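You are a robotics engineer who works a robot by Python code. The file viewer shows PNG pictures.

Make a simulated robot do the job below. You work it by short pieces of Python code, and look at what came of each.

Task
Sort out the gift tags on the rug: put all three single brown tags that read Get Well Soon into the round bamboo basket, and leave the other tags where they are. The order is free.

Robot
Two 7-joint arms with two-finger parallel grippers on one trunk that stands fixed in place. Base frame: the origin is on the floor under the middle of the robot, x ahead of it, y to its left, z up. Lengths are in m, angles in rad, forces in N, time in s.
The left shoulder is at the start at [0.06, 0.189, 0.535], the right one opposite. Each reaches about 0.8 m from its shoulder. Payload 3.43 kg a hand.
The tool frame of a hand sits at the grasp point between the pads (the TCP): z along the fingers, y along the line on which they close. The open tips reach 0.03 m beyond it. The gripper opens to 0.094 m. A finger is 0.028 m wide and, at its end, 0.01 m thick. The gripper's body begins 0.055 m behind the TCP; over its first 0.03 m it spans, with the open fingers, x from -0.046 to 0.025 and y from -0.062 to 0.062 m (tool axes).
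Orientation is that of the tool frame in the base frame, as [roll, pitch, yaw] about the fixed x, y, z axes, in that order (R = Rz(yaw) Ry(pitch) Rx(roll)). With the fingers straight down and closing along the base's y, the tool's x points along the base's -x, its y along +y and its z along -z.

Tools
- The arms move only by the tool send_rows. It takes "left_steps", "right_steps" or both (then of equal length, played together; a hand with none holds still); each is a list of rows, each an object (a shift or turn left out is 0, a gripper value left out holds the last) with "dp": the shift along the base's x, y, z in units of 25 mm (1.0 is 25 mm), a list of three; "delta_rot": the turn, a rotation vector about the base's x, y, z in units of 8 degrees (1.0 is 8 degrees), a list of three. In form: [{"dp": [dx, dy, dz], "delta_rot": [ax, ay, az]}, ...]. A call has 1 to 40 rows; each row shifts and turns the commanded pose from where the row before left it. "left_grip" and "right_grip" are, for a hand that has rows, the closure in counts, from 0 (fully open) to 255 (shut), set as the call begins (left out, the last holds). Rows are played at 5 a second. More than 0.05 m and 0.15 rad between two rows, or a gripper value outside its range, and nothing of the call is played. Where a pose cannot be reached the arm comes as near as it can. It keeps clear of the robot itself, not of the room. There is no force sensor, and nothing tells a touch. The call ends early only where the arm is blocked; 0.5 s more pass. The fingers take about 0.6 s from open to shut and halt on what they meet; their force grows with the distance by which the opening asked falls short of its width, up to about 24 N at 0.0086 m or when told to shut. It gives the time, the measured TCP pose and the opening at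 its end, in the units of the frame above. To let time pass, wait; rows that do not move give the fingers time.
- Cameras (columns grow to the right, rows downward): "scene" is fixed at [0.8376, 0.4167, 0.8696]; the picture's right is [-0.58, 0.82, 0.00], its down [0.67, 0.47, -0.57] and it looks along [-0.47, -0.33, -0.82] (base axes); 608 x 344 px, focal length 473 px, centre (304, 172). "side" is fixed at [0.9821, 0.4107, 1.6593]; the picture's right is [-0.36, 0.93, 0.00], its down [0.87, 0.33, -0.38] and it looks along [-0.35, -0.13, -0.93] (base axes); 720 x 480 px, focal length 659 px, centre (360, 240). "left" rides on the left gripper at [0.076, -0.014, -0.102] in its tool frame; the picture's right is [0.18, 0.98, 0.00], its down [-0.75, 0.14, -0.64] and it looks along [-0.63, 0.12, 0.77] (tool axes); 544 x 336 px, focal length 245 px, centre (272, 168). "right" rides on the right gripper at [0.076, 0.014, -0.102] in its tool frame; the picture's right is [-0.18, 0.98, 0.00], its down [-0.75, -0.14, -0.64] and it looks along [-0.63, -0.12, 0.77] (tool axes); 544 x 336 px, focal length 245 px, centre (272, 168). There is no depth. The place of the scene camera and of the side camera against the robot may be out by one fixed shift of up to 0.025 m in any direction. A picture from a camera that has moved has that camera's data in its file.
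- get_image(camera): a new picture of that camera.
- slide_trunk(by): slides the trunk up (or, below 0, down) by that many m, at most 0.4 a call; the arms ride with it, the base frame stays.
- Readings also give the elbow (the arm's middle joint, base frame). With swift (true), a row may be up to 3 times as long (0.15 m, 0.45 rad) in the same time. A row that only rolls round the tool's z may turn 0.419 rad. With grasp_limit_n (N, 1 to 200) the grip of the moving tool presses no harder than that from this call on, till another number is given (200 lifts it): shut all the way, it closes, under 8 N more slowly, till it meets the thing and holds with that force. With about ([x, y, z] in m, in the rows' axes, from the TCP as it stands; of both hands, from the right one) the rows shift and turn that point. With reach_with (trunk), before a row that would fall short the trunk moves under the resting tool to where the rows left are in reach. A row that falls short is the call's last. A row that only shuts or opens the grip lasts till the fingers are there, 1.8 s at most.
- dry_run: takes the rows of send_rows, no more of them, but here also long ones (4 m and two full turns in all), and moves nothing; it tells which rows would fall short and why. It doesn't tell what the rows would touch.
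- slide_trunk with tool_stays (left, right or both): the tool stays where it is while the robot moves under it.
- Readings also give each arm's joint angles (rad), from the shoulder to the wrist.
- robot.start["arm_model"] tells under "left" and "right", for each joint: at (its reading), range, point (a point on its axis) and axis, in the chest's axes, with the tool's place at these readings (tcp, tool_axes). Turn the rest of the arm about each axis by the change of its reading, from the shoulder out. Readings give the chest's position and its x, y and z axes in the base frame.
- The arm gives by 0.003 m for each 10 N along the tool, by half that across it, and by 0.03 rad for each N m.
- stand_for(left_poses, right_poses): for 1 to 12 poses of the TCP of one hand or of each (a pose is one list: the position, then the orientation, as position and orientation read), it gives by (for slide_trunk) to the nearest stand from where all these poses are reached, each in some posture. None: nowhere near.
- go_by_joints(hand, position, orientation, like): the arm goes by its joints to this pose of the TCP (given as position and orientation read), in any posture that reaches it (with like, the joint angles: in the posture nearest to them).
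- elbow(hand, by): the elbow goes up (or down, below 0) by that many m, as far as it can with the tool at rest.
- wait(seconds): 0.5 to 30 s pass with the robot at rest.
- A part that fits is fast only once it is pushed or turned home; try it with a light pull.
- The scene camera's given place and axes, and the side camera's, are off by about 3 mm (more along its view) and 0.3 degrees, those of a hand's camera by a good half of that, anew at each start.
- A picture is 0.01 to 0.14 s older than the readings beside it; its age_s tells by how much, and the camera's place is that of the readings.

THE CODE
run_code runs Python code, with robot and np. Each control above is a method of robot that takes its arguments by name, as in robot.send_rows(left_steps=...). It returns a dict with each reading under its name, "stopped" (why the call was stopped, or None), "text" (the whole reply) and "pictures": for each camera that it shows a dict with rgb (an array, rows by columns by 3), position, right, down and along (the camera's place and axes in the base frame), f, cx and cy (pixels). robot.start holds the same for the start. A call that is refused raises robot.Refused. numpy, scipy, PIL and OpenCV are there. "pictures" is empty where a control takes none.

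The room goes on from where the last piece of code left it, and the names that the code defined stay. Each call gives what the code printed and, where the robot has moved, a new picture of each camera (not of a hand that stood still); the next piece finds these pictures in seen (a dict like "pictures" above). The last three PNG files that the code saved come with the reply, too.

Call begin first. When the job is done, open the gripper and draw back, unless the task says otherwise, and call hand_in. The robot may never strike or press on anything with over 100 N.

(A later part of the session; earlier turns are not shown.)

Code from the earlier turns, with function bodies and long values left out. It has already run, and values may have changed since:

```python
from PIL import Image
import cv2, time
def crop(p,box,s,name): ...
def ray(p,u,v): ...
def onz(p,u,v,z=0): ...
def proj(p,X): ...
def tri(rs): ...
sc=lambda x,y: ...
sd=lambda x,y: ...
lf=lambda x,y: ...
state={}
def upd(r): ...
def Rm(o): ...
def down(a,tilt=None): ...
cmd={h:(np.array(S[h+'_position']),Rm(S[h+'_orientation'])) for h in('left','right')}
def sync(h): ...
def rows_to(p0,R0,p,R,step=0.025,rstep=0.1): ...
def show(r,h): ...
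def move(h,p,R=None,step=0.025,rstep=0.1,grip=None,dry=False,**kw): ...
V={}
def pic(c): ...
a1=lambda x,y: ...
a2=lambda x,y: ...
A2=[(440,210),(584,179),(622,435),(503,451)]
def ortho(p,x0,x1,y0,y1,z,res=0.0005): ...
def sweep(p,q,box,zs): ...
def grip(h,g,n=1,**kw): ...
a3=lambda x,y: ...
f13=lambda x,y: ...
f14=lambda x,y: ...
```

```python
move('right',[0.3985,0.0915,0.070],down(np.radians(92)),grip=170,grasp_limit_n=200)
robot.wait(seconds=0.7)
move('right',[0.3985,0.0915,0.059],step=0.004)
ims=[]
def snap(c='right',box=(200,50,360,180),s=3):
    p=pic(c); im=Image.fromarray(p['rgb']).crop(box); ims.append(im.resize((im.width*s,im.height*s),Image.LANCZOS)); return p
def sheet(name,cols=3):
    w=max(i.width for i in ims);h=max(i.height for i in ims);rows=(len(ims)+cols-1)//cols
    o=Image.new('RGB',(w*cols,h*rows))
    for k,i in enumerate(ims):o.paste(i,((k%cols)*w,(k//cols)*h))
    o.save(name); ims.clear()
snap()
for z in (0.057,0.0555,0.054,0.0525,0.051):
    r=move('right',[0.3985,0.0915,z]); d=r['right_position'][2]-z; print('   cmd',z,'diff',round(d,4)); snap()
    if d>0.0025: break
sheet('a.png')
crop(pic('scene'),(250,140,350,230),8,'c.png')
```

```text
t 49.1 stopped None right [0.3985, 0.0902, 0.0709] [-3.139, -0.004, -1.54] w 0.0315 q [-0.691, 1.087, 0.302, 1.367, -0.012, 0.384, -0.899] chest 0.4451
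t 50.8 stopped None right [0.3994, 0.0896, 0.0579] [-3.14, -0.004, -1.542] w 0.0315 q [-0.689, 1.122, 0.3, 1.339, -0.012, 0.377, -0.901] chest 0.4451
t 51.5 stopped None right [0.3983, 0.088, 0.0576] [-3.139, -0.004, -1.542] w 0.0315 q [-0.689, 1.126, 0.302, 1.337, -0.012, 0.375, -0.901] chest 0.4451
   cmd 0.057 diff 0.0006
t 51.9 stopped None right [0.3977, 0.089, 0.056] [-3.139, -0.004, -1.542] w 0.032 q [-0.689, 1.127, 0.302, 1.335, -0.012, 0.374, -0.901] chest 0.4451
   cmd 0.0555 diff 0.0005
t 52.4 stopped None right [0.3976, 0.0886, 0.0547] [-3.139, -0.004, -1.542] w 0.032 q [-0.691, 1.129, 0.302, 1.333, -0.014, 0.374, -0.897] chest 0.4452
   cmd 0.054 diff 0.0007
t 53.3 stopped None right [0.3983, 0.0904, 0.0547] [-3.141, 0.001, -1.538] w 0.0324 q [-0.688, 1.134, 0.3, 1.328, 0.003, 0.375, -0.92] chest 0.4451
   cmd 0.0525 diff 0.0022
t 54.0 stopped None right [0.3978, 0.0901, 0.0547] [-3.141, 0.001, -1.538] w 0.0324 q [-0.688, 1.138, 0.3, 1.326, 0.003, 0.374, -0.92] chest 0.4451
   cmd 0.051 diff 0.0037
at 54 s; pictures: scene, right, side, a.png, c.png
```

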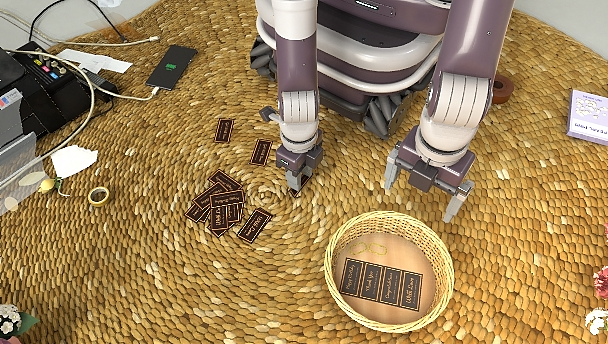

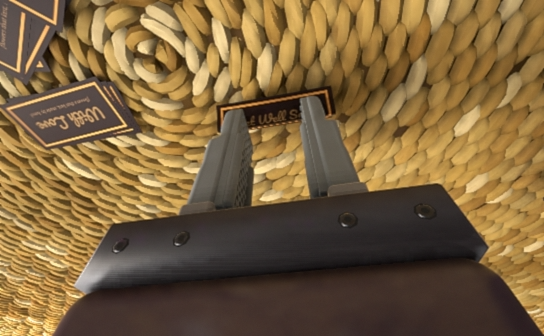

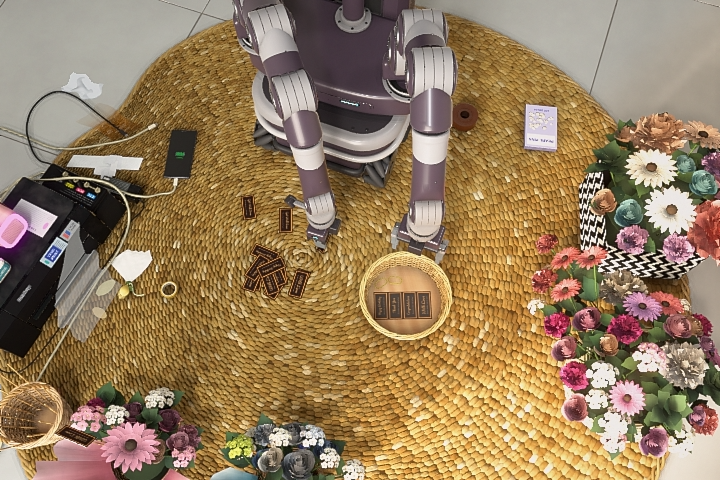

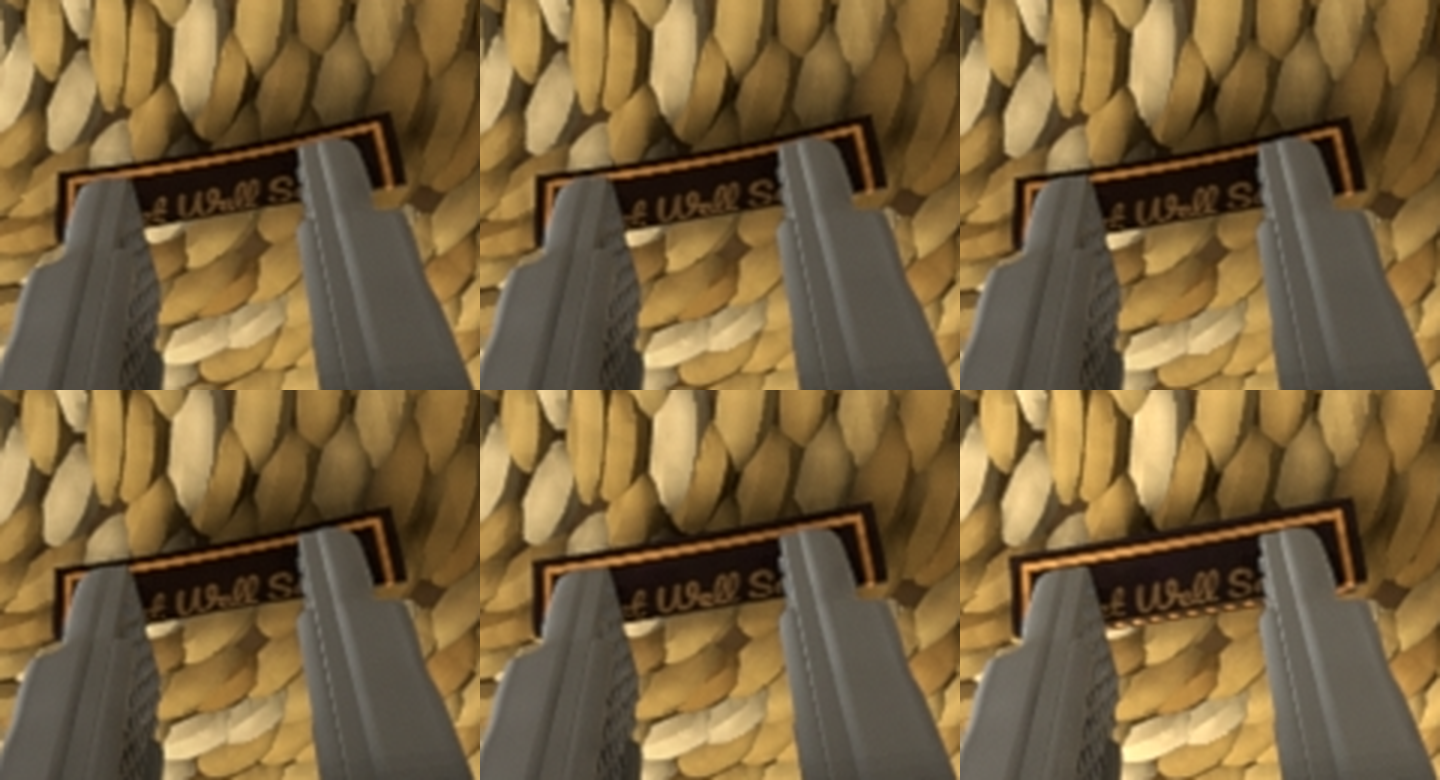

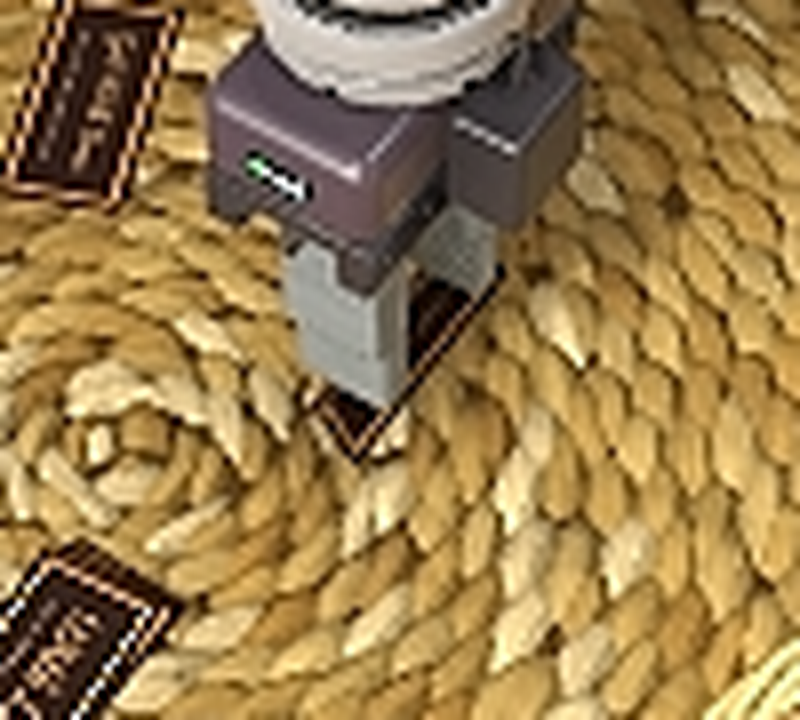

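```python
for z in (0.0495,0.048,0.046,0.044,0.042,0.040):
    r=move('right',[0.3985,0.0915,z]); d=r['right_position'][2]-z; print('   cmd',z,'diff',round(d,4)); snap()
    if d>0.005: break
sheet('a.png')
crop(pic('scene'),(250,140,350,230),8,'c.png')
```

```text
t 54.7 stopped None right [0.3999, 0.0905, 0.0498] [-3.141, 0.001, -1.538] w 0.0324 q [-0.688, 1.143, 0.3, 1.321, 0.003, 0.374, -0.918] chest 0.4451
   cmd 0.0495 diff 0.0003
t 55.5 stopped None right [0.3985, 0.0896, 0.0502] [-3.139, 0.001, -1.537] w 0.0306 q [-0.688, 1.147, 0.302, 1.319, 0.002, 0.368, -0.918] chest 0.4451
   cmd 0.048 diff 0.0022
t 56.1 stopped None right [0.3983, 0.0893, 0.0476] [-3.141, 0.001, -1.537] w 0.0311 q [-0.688, 1.155, 0.302, 1.311, 0.002, 0.37, -0.918] chest 0.4451
   cmd 0.046 diff 0.0016
t 56.6 stopped None right [0.3986, 0.0893, 0.0452] [-3.139, 0.001, -1.537] w 0.0311 q [-0.688, 1.161, 0.302, 1.309, 0.002, 0.365, -0.918] chest 0.4451
   cmd 0.044 diff 0.0012
t 57.2 stopped None right [0.3976, 0.09, 0.0423] [-3.141, 0.001, -1.538] w 0.0311 q [-0.688, 1.169, 0.302, 1.304, 0.002, 0.365, -0.918] chest 0.4451
   cmd 0.042 diff 0.0003
t 57.7 stopped None right [0.3978, 0.0896, 0.041] [-3.141, 0.001, -1.538] w 0.0311 q [-0.688, 1.173, 0.302, 1.299, 0.002, 0.363, -0.918] chest 0.4451
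   cmd 0.04 diff 0.001
at 58 s; pictures: scene, right, side, a.png, c.png
```

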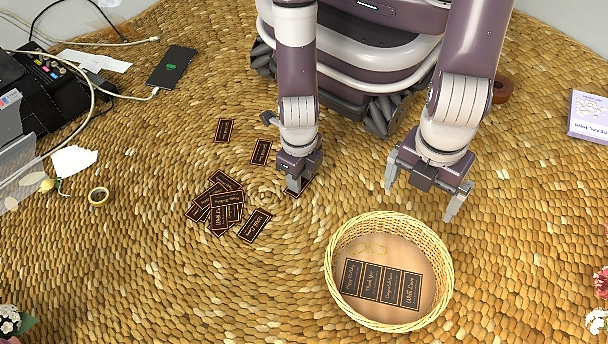

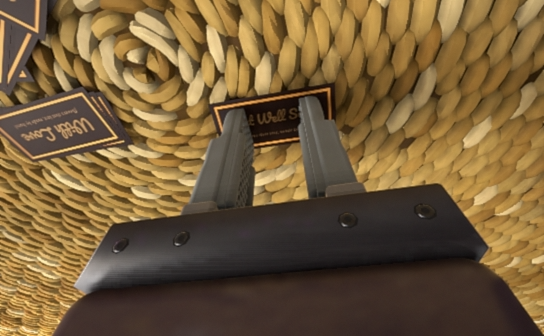

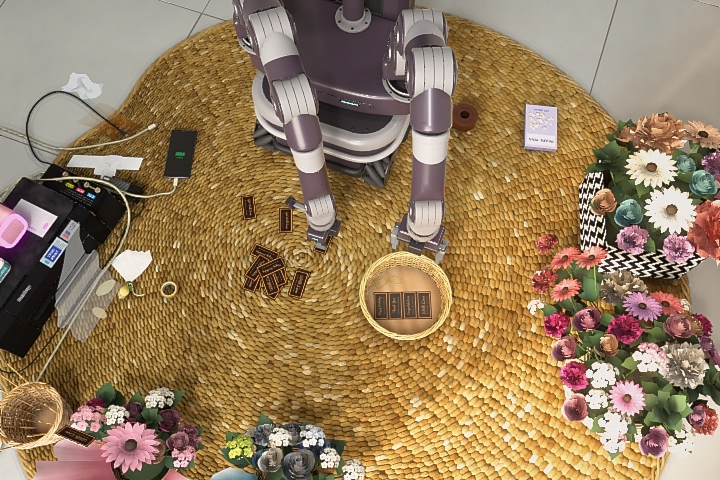

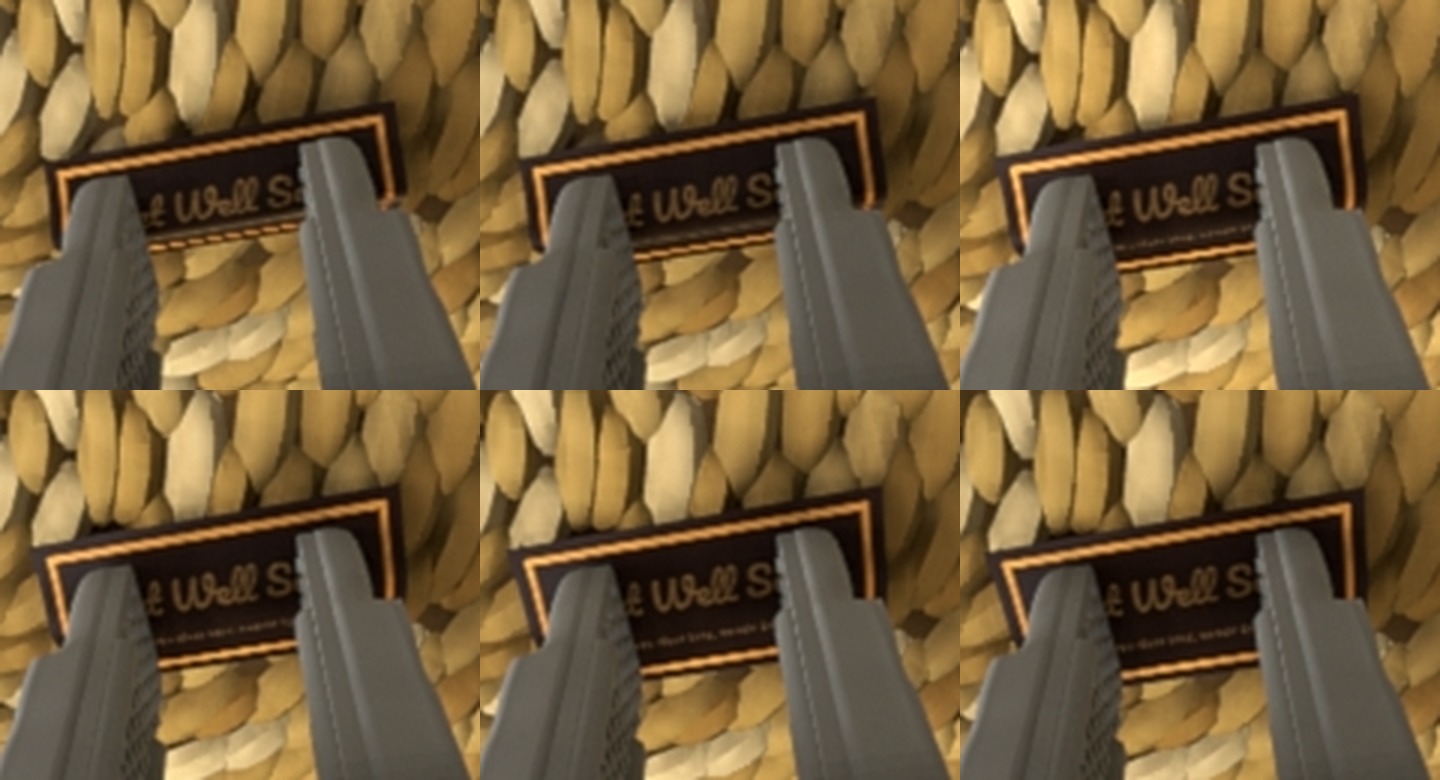

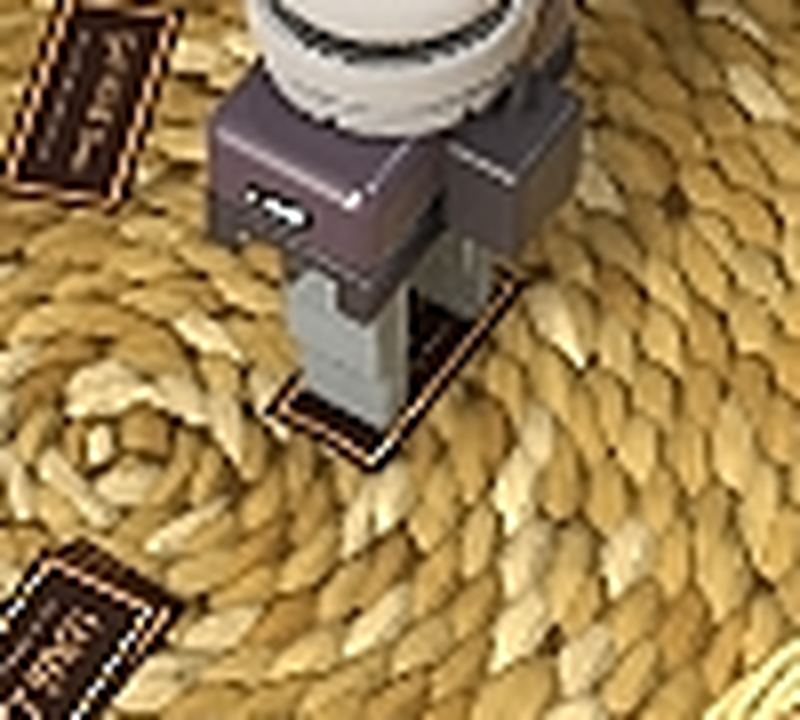

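```python
for z in (0.038,0.036):
    r=move('right',[0.3985,0.0915,z]); d=r['right_position'][2]-z; print('   cmd',z,'diff',round(d,4))
robot.wait(seconds=1); snap()
move('right',[0.3985,0.0915,0.065],step=0.006)
grip('right',0,n=3)
V['r15']=snap()
move('right',[0.3985,0.0915,0.065],down(0.03)); robot.wait(seconds=0.5)
V['r16']=pic('right'); crop(V['r16'],(200,30,360,210),5,'b.png')
sheet('a.png',2)
crop(V['r15'],(180,40,380,180),5,'c.png')
```

```text
t 58.2 stopped None right [0.398, 0.0889, 0.0396] [-3.141, 0.001, -1.538] w 0.0307 q [-0.688, 1.178, 0.302, 1.295, 0.002, 0.363, -0.918] chest 0.4451
   cmd 0.038 diff 0.0016
t 58.6 stopped None right [0.3981, 0.0889, 0.0394] [-3.141, 0.001, -1.538] w 0.0307 q [-0.688, 1.18, 0.302, 1.293, 0.002, 0.363, -0.92] chest 0.4453
   cmd 0.036 diff 0.0034
t 61.0 stopped None right [0.3976, 0.0884, 0.0652] [-3.141, 0.001, -1.538] w 0.0315 q [-0.688, 1.096, 0.309, 1.356, 0.002, 0.379, -0.918] chest 0.4451
t 62.2 stopped None right [0.3994, 0.0885, 0.0644] [3.14, -0.003, -1.537] w 0.0937 q [-0.688, 1.101, 0.305, 1.349, 0.002, 0.386, -0.918] chest 0.4451
t 65.8 stopped None right [0.3994, 0.0888, 0.0648] [-3.138, 0.002, -3.12] w 0.0937 q [-0.689, 1.091, 0.325, 1.335, -0.009, 0.387, 0.675] chest 0.4451
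at 66 s; pictures: scene, right, side, b.png, a.png, c.png
```

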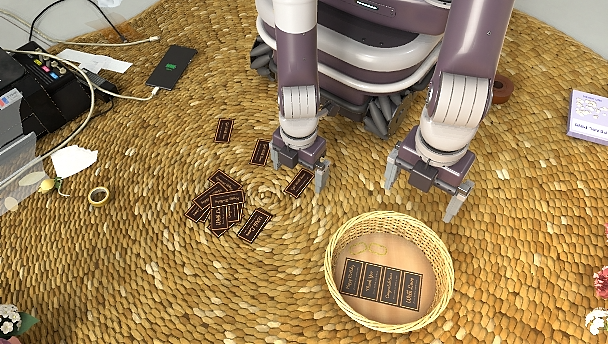

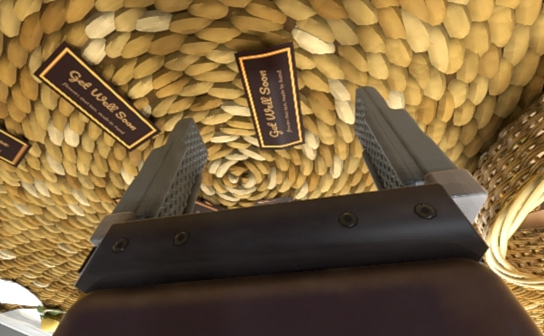

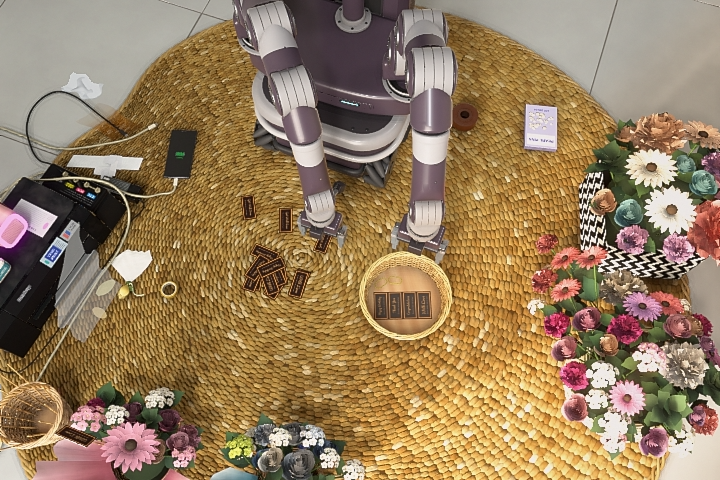

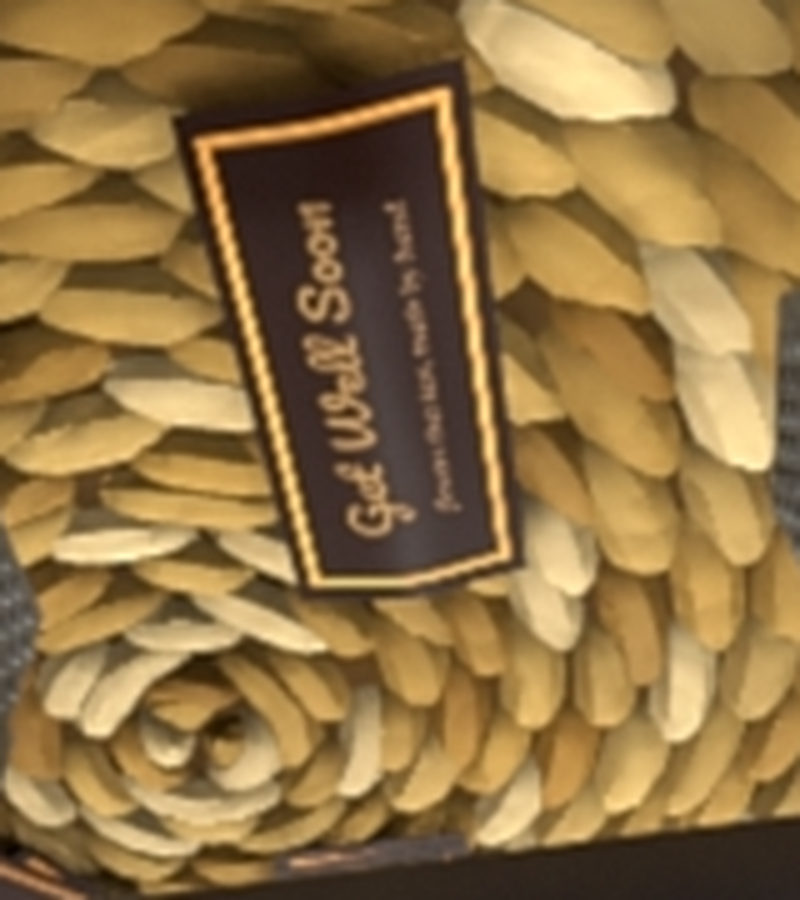

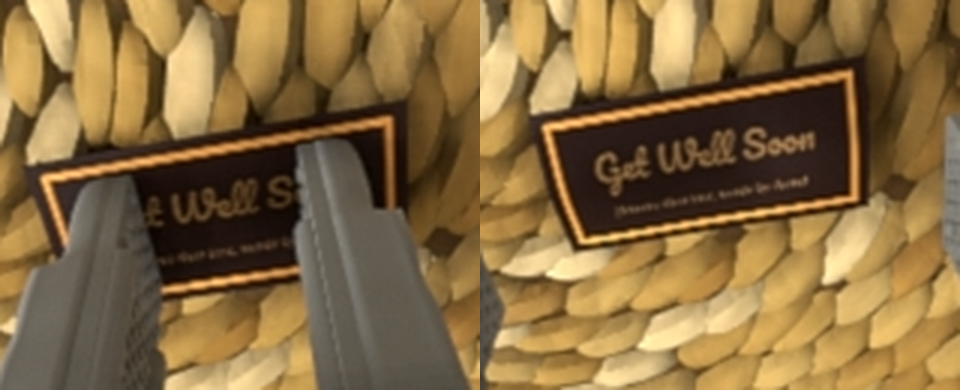

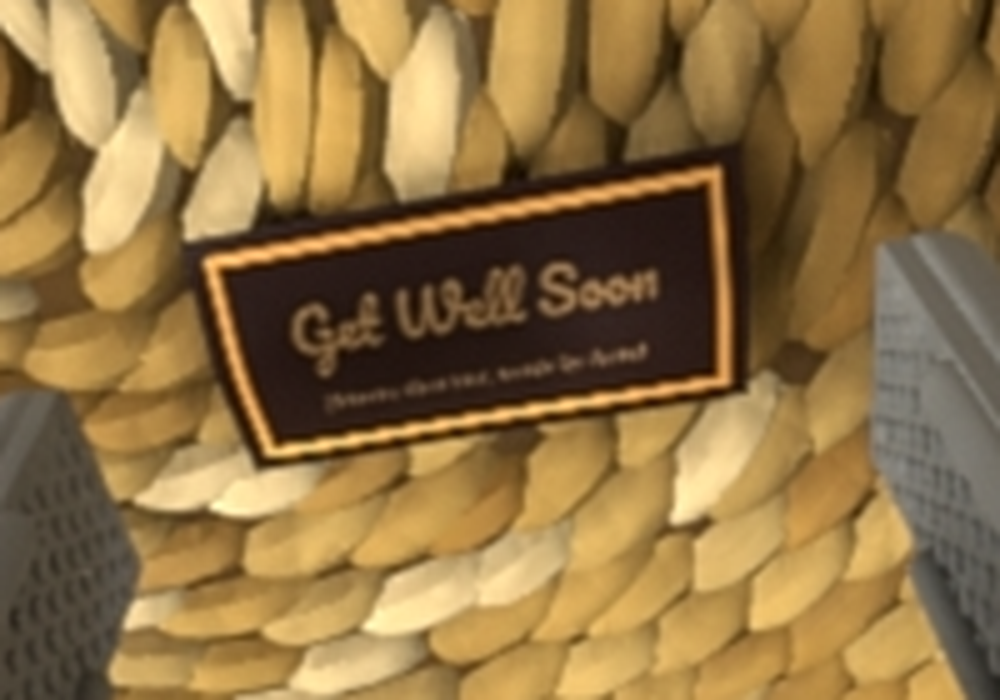

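```python
B1=[(540,139),(686,38),(786,318)]
for q in B1: print('B',onz(V['r1'],*a1(*q),0.005))
for q in A2: print('A',onz(V['r2'],*a2(*q),0.005))
move('right',[0.40,0.07,0.14],down(0))
move('right',[0.39,-0.15,0.28],down(0),step=0.035)
move('right',[0.36,-0.36,0.33],down(0),step=0.035)
move('left',[0.40,0.12,0.18],down(-0.5),step=0.03)
move('left',[0.378,-0.027,0.09],down(np.radians(-67)),dry=True)
move('left',[0.378,-0.027,0.09],down(np.radians(-67))); robot.wait(seconds=0.5)
V['l3']=pic('left'); crop(V['l3'],(130,20,410,200),4,'c.png')
```

```text
B [ 0.3525 -0.0572  0.005 ]
B [ 0.3383 -0.0244  0.005 ]
B [0.4068 0.0041 0.005 ]
A [ 0.3561 -0.1732  0.005 ]
A [ 0.3383 -0.142   0.005 ]
A [ 0.4042 -0.1036  0.005 ]
A [ 0.4212 -0.1365  0.005 ]
t 67.4 stopped None right [0.399, 0.0677, 0.1395] [3.138, -0.002, 3.138] w 0.0937 q [-0.644, 0.848, 0.34, 1.518, 0.01, 0.431, 0.637] chest 0.4451
t 69.5 stopped None right [0.3897, -0.1521, 0.2807] [3.133, -0.001, 3.138] w 0.0937 q [-0.106, 0.286, 0.354, 1.983, 0.014, 0.518, 0.098] chest 0.4451
t 71.2 stopped None right [0.3592, -0.3629, 0.3294] [3.133, -0.001, 3.138] w 0.0937 q [0.531, 0.237, 0.283, 1.922, 0.009, 0.705, -0.534] chest 0.4451
t 73.5 stopped None left [0.3979, 0.1194, 0.179] [3.14, -0.004, 2.645] w 0.094 q [-0.201, 0.497, 0.562, 1.778, -0.007, 0.307, -0.291] chest 0.4438
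every row is in reach
t 75.4 stopped None left [0.3756, -0.0274, 0.0865] [3.139, -0.003, 1.974] w 0.094 q [-0.6, 0.831, 0.56, 1.492, -0.012, 0.258, -0.557] chest 0.4438
at 76 s; pictures: scene, right, left, side, c.png
```

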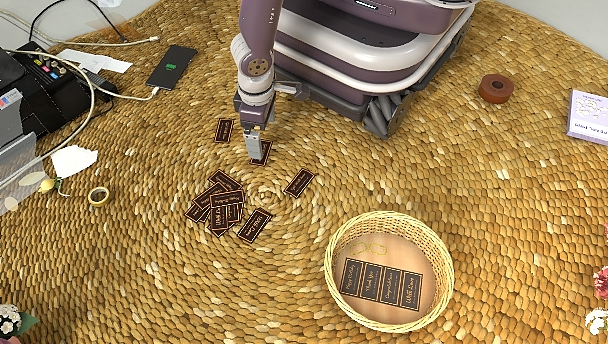

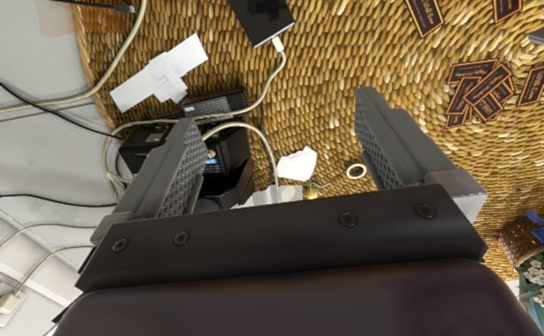

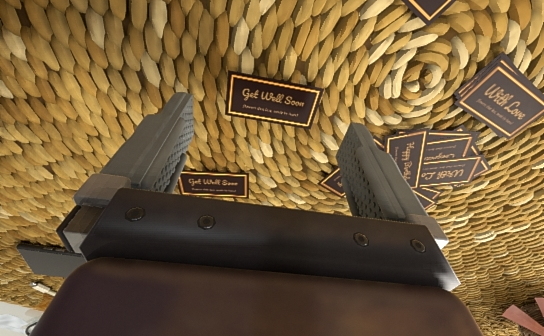

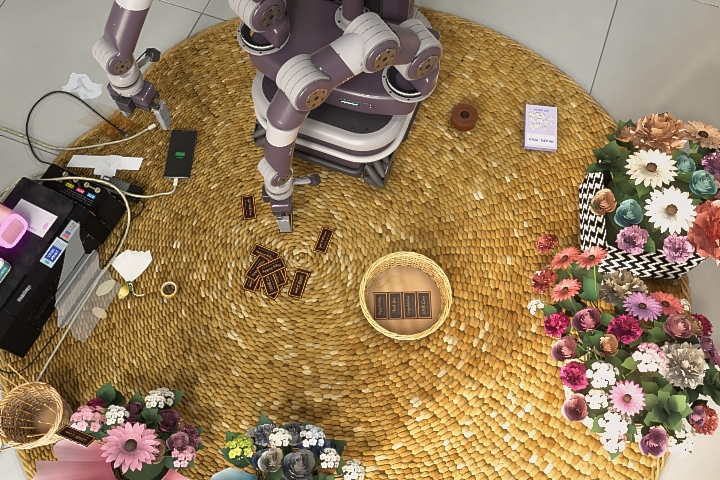

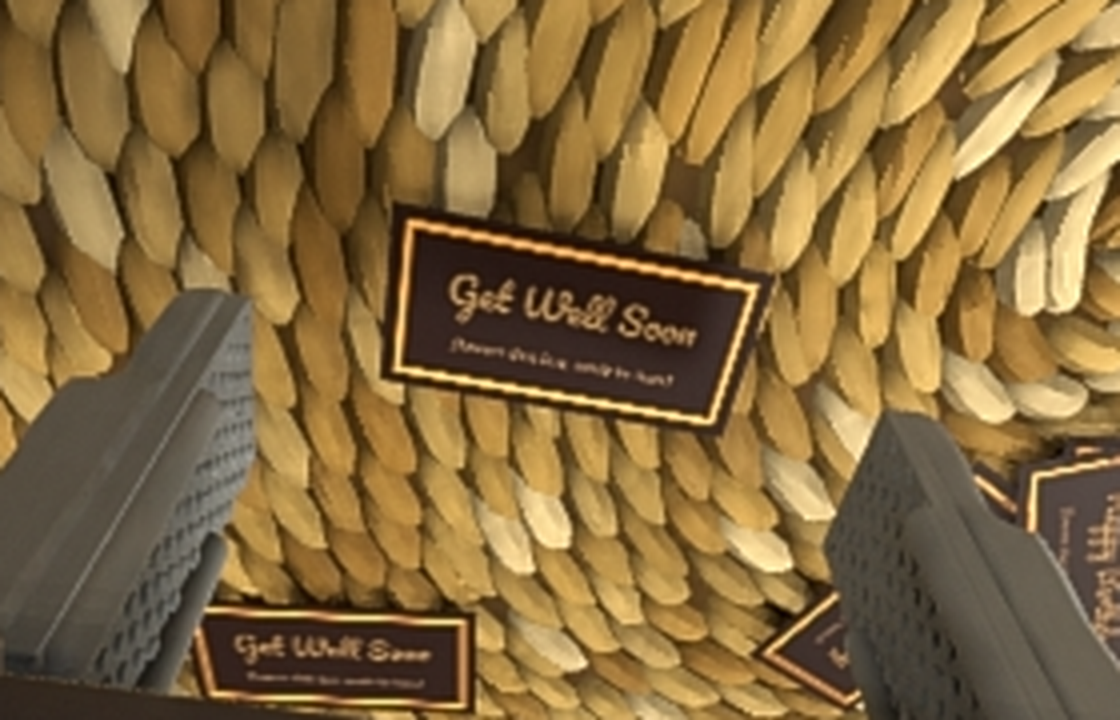

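```python
def findtag(p,c,z=0.005,half=0.055,res=0.00025):
    im=ortho(p,c[0]-half,c[0]+half,c[1]-half,c[1]+half,z,res).astype(int)
    im=cv2.GaussianBlur(im.astype(np.float32),(0,0),1.5)
    m=((im[...,2]>0.62*im[...,0])&(im[...,0]<125)&(im[...,1]<0.92*im[...,0]+2)).astype(np.uint8)
    n,lab,st,ce=cv2.connectedComponentsWithStats(m)
    best=min([k for k in range(1,n) if st[k,4]>8000],key=lambda k:np.linalg.norm(ce[k]-half/res))
    pts=np.argwhere(lab==best).astype(np.float32)
    (cx,cy),(w,h),an=cv2.minAreaRect(pts)
    if w<h:w,h,an=h,w,an+90
    an=(an+90)%180-90
    return np.array([c[0]-half+cx*res,c[1]-half+cy*res]),round(an,1),round(w*res,4),round(h*res,4)
l4=lambda x,y:(130+x/4,20+y/4)
cs=np.array([onz(V['l3'],*l4(*q),0.005) for q in [(394,202),(776,274),(721,438),(381,378)]]); print(cs,cs.mean(0))
print(findtag(V['l3'],(0.379,-0.027)), findtag(V['r2'],(0.379,-0.139)))
print(cmd['left'][0],state['left_position'])
```

```text
[[ 0.3399 -0.0302  0.005 ]
 [ 0.4079 -0.0013  0.005 ]
 [ 0.4224 -0.0357  0.005 ]
 [ 0.3541 -0.0639  0.005 ]] [ 0.3811 -0.0328  0.005 ]
Traceback (most recent call last):
  File "code22", line 15, in <module>
    print(findtag(V['l3'],(0.379,-0.027)), findtag(V['r2'],(0.379,-0.139)))
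          ~~~~~~~^^^^^^^^^^^^^^^^^^^^^^^^
  File "code22", line 7, in findtag
    best=min([k for k in range(1,n) if st[k,4]>8000],key=lambda k:np.linalg.norm(ce[k]-half/res))
ValueError: min() iterable argument is empty
at 76 s; pictures: none, as the robot has not moved
```

```python
print(V['l3']['rgb'][84,262],V['l3']['rgb'][90,300],V['l3']['rgb'][60,260],V['l3']['rgb'][50,218])
def findtag(p,c,z=0.005,half=0.055,res=0.00025):
    im=ortho(p,c[0]-half,c[0]+half,c[1]-half,c[1]+half,z,res)
    im=cv2.GaussianBlur(im.astype(np.float32),(0,0),1.5)
    # inside of gold frame
    m=((im[...,1]-im[...,2]<14)&(im[...,0]<120)&(im[...,0]-im[...,1]>3)).astype(np.uint8)
    m=cv2.morphologyEx(m,cv2.MORPH_OPEN,np.ones((7,7),np.uint8))
    n,lab,st,ce=cv2.connectedComponentsWithStats(m)
    best=min([k for k in range(1,n) if st[k,4]>6000],key=lambda k:np.linalg.norm(ce[k]-half/res))
    pts=np.argwhere(lab==best).astype(np.float32)
    (cx,cy),(w,h),an=cv2.minAreaRect(pts)
    if w<h:w,h,an=h,w,an+90
    an=(an+90)%180-90
    return np.array([c[0]-half+cx*res,c[1]-half+cy*res]),round(an,1),round(w*res,4),round(h*res,4)
try: print(findtag(V['l3'],(0.379,-0.027)), findtag(V['r2'],(0.379,-0.139)))
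except Exception as e: print(e)
cmd['left']=(cmd['left'][0]+np.array([-0.002,0,-0.0028]),cmd['left'][1])
move('left',[0.381,-0.0325,0.055],down(np.radians(-67.3)),step=0.01); robot.wait(seconds=0.5)
V['l4']=pic('left'); crop(V['l4'],(130,20,410,200),4,'c.png')
try: print(findtag(V['l4'],(0.379,-0.027)))
except Exception as e: print(e)
```

```text
[39 20 11] [75 41  5] [64 44 19] [125  89  37]
(array([ 0.3809, -0.0327]), 22.9, 0.0634, 0.0263) (array([ 0.3795, -0.1391]), 30.1, 0.0636, 0.0265)
t 77.0 stopped None left [0.3814, -0.0316, 0.0564] [-3.141, -0.006, 1.965] w 0.094 q [-0.602, 0.946, 0.548, 1.396, -0.007, 0.253, -0.567] chest 0.4438
(array([ 0.382 , -0.0332]), 23.0, 0.0647, 0.0271)
at 78 s; pictures: scene, left, side, c.png
```

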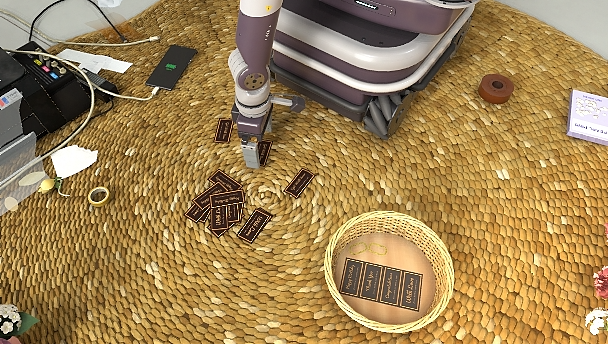

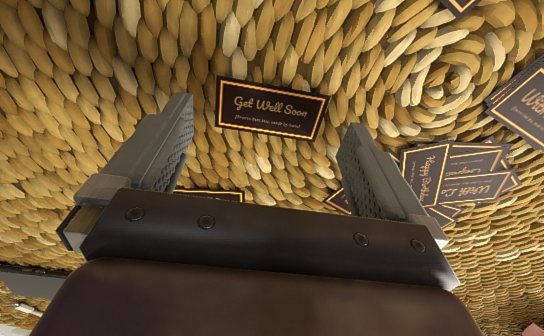

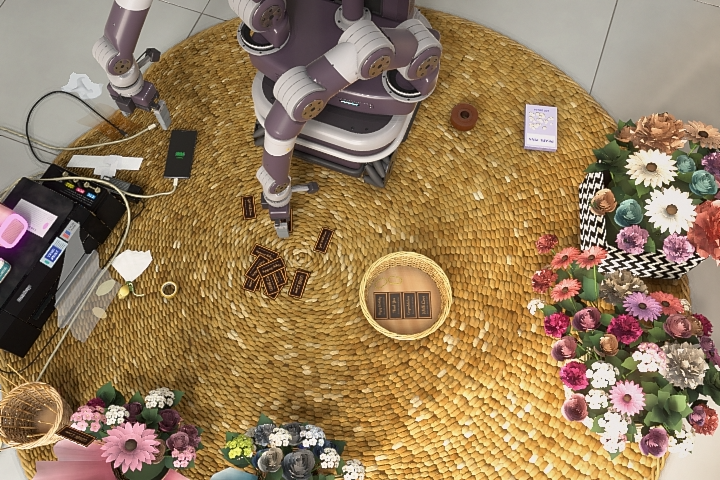

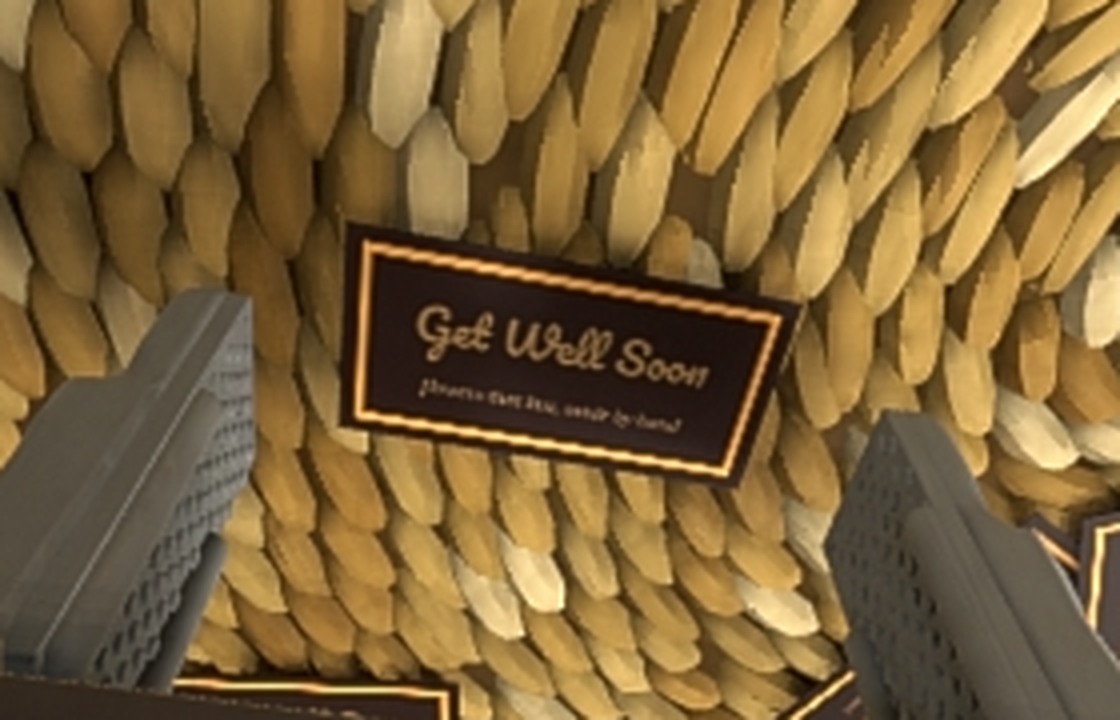

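```python
def gray(p): return cv2.cvtColor(p['rgb'],cv2.COLOR_RGB2GRAY).astype(np.float32)
def scale_between(p,q):
    # image scale change on the rug region (top centre)
    a=gray(p)[5:85,170:380]; b=gray(q)[5:85,170:380]
    W=np.eye(2,3,dtype=np.float32)
    _,W=cv2.findTransformECC(a,b,W,cv2.MOTION_AFFINE,(3,100,1e-6),None,5)
    return W[0,0]
def descend(h,xy,zs):
    prev=None
    for z in zs:
        r=move(h,[xy[0],xy[1],z]); p=pic(h)
        s=None if prev is None else (scale_between(prev,p)-1)*150
        print('   cmd',z,'diff',round(r[h+'_position'][2]-z,4),'seen dz mm',None if s is None else round(s,2)); prev=p
        if s is not None and s<0.25 and r[h+'_position'][2]-z>0.001: break
    return p
move('left',[0.3815,-0.033,0.045],step=0.005)
p=descend('left',(0.3815,-0.033),(0.043,0.042,0.041,0.040,0.039,0.038,0.037,0.036))
crop(p,(130,20,410,200),4,'c.png')
```

```text
t 78.4 stopped None left [0.3816, -0.0332, 0.0456] [-3.141, -0.006, 1.965] w 0.094 q [-0.602, 0.977, 0.548, 1.372, -0.007, 0.246, -0.567] chest 0.4438
t 78.9 stopped None left [0.3811, -0.0323, 0.0442] [3.141, -0.006, 1.965] w 0.094 q [-0.602, 0.984, 0.548, 1.367, -0.007, 0.244, -0.565] chest 0.4438
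   cmd 0.043 diff 0.0012 seen dz mm None
t 80.0 stopped None left [0.3821, -0.0317, 0.0431] [3.141, -0.005, 1.965] w 0.094 q [-0.602, 0.99, 0.546, 1.363, -0.007, 0.244, -0.567] chest 0.4438
   cmd 0.042 diff 0.0011 seen dz mm 1.29
t 80.4 stopped None left [0.3821, -0.032, 0.0409] [-3.141, -0.006, 1.965] w 0.094 q [-0.602, 0.993, 0.546, 1.36, -0.007, 0.244, -0.567] chest 0.4438
   cmd 0.041 diff -0.0001 seen dz mm 0.89
t 80.9 stopped None left [0.3828, -0.0321, 0.0404] [-3.141, -0.006, 1.965] w 0.094 q [-0.602, 0.997, 0.548, 1.358, -0.007, 0.243, -0.567] chest 0.4438
   cmd 0.04 diff 0.0004 seen dz mm 0.98
t 81.4 stopped None left [0.382, -0.0325, 0.0397] [-3.141, -0.006, 1.965] w 0.094 q [-0.604, 1.002, 0.546, 1.353, -0.007, 0.244, -0.565] chest 0.4438
   cmd 0.039 diff 0.0007 seen dz mm 1.71
t 81.7 stopped None left [0.3821, -0.0325, 0.0397] [3.141, -0.006, 1.965] w 0.094 q [-0.604, 1.002, 0.546, 1.353, -0.007, 0.243, -0.565] chest 0.4438
   cmd 0.038 diff 0.0017 seen dz mm 0.11
at 82 s; pictures: scene, left, side, c.png
```

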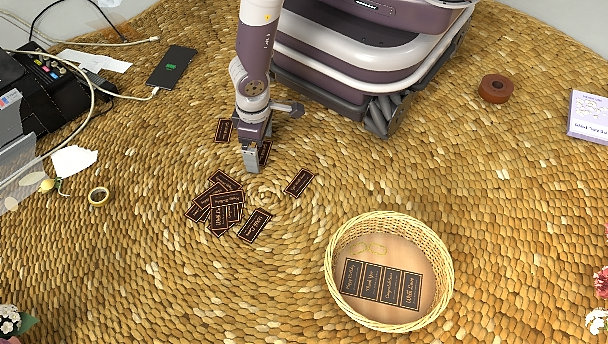

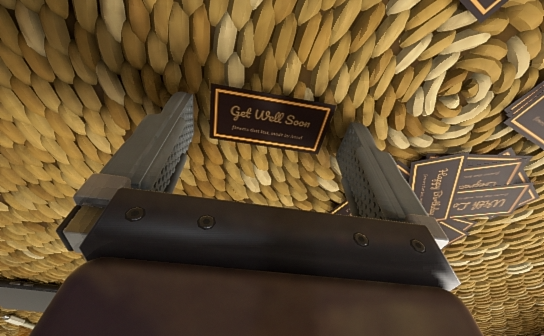

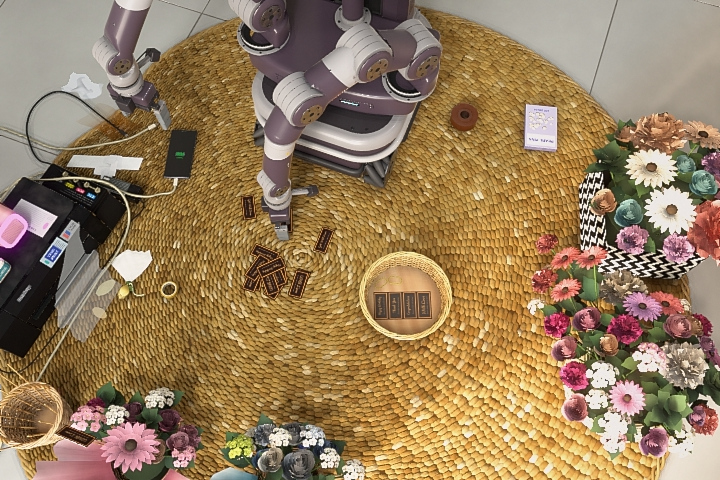

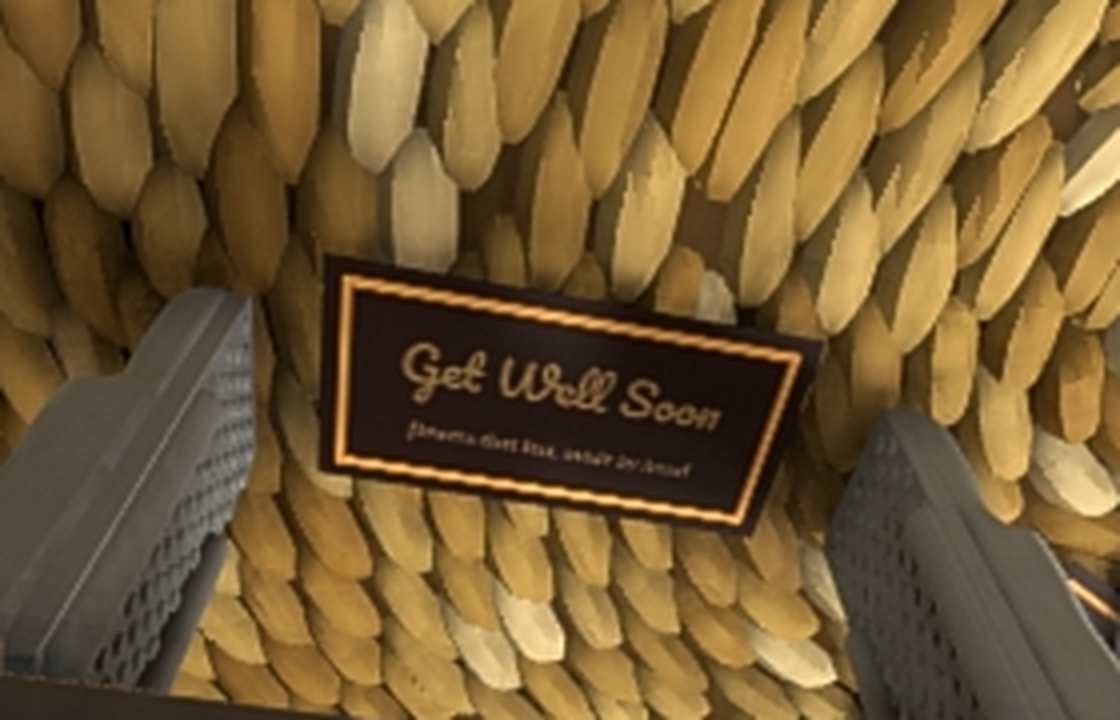

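```python
bx=(170,50,380,180)
grip('left',46,n=3); snap('left',bx)
grip('left',57,n=3); snap('left',bx)
grip('left',67,n=3); snap('left',bx)
snap('scene',(225,115,295,185),5)
sheet('a.png',2)
```

```text
t 82.7 stopped None left [0.3818, -0.0323, 0.0394] [-3.141, -0.006, 1.965] w 0.0769 q [-0.604, 1.004, 0.546, 1.351, -0.007, 0.244, -0.565] chest 0.4438
t 83.7 stopped None left [0.3814, -0.0315, 0.0381] [-3.14, -0.002, 1.965] w 0.0731 q [-0.602, 1.002, 0.548, 1.354, -0.002, 0.237, -0.572] chest 0.4438
t 84.7 stopped None left [0.3825, -0.032, 0.0388] [-3.14, -0.004, 1.965] w 0.0695 q [-0.602, 1.004, 0.546, 1.351, -0.003, 0.243, -0.572] chest 0.4438
at 85 s; pictures: scene, left, side, a.png
```

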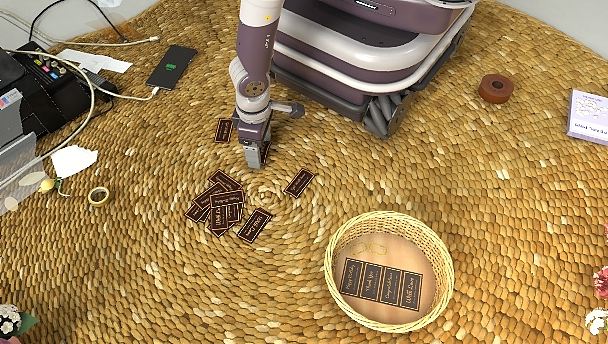

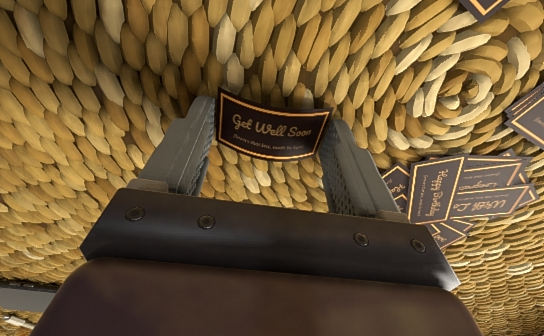

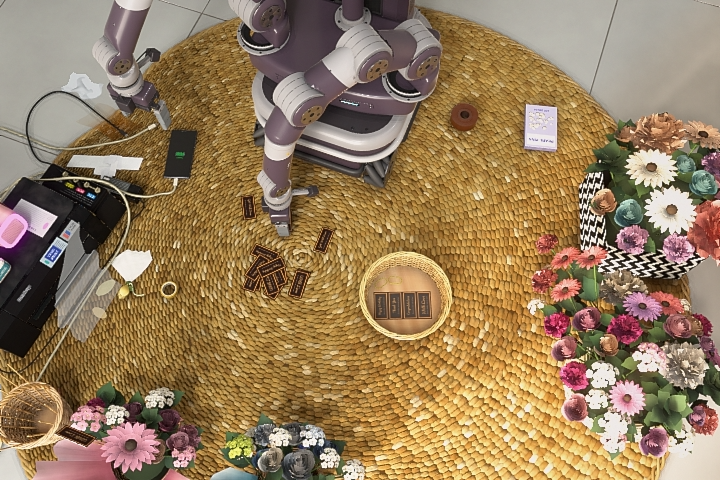

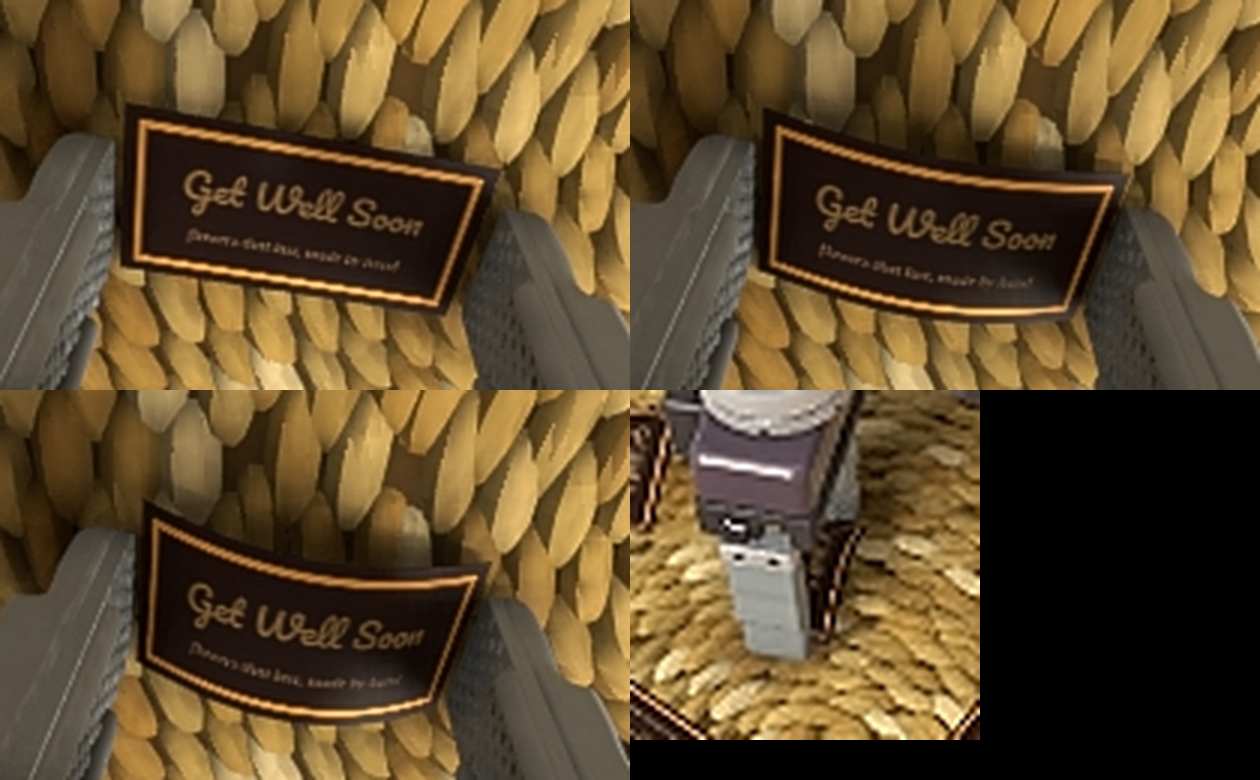

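```python
move('left',[0.3815,-0.033,0.048],step=0.003); snap('left',bx)
robot.wait(seconds=2); snap('left',bx)
sheet('a.png',2)
crop(V['l2'],(160,0,370,190),5,'b.png')
crop(V['l1'],(280,35,460,190),5,'c.png')
```

```text
t 86.0 stopped None left [0.3826, -0.034, 0.0478] [-3.14, -0.004, 1.965] w 0.0695 q [-0.602, 0.972, 0.546, 1.374, -0.003, 0.251, -0.571] chest 0.4438
at 88 s; pictures: scene, left, side, a.png, b.png, c.png
```

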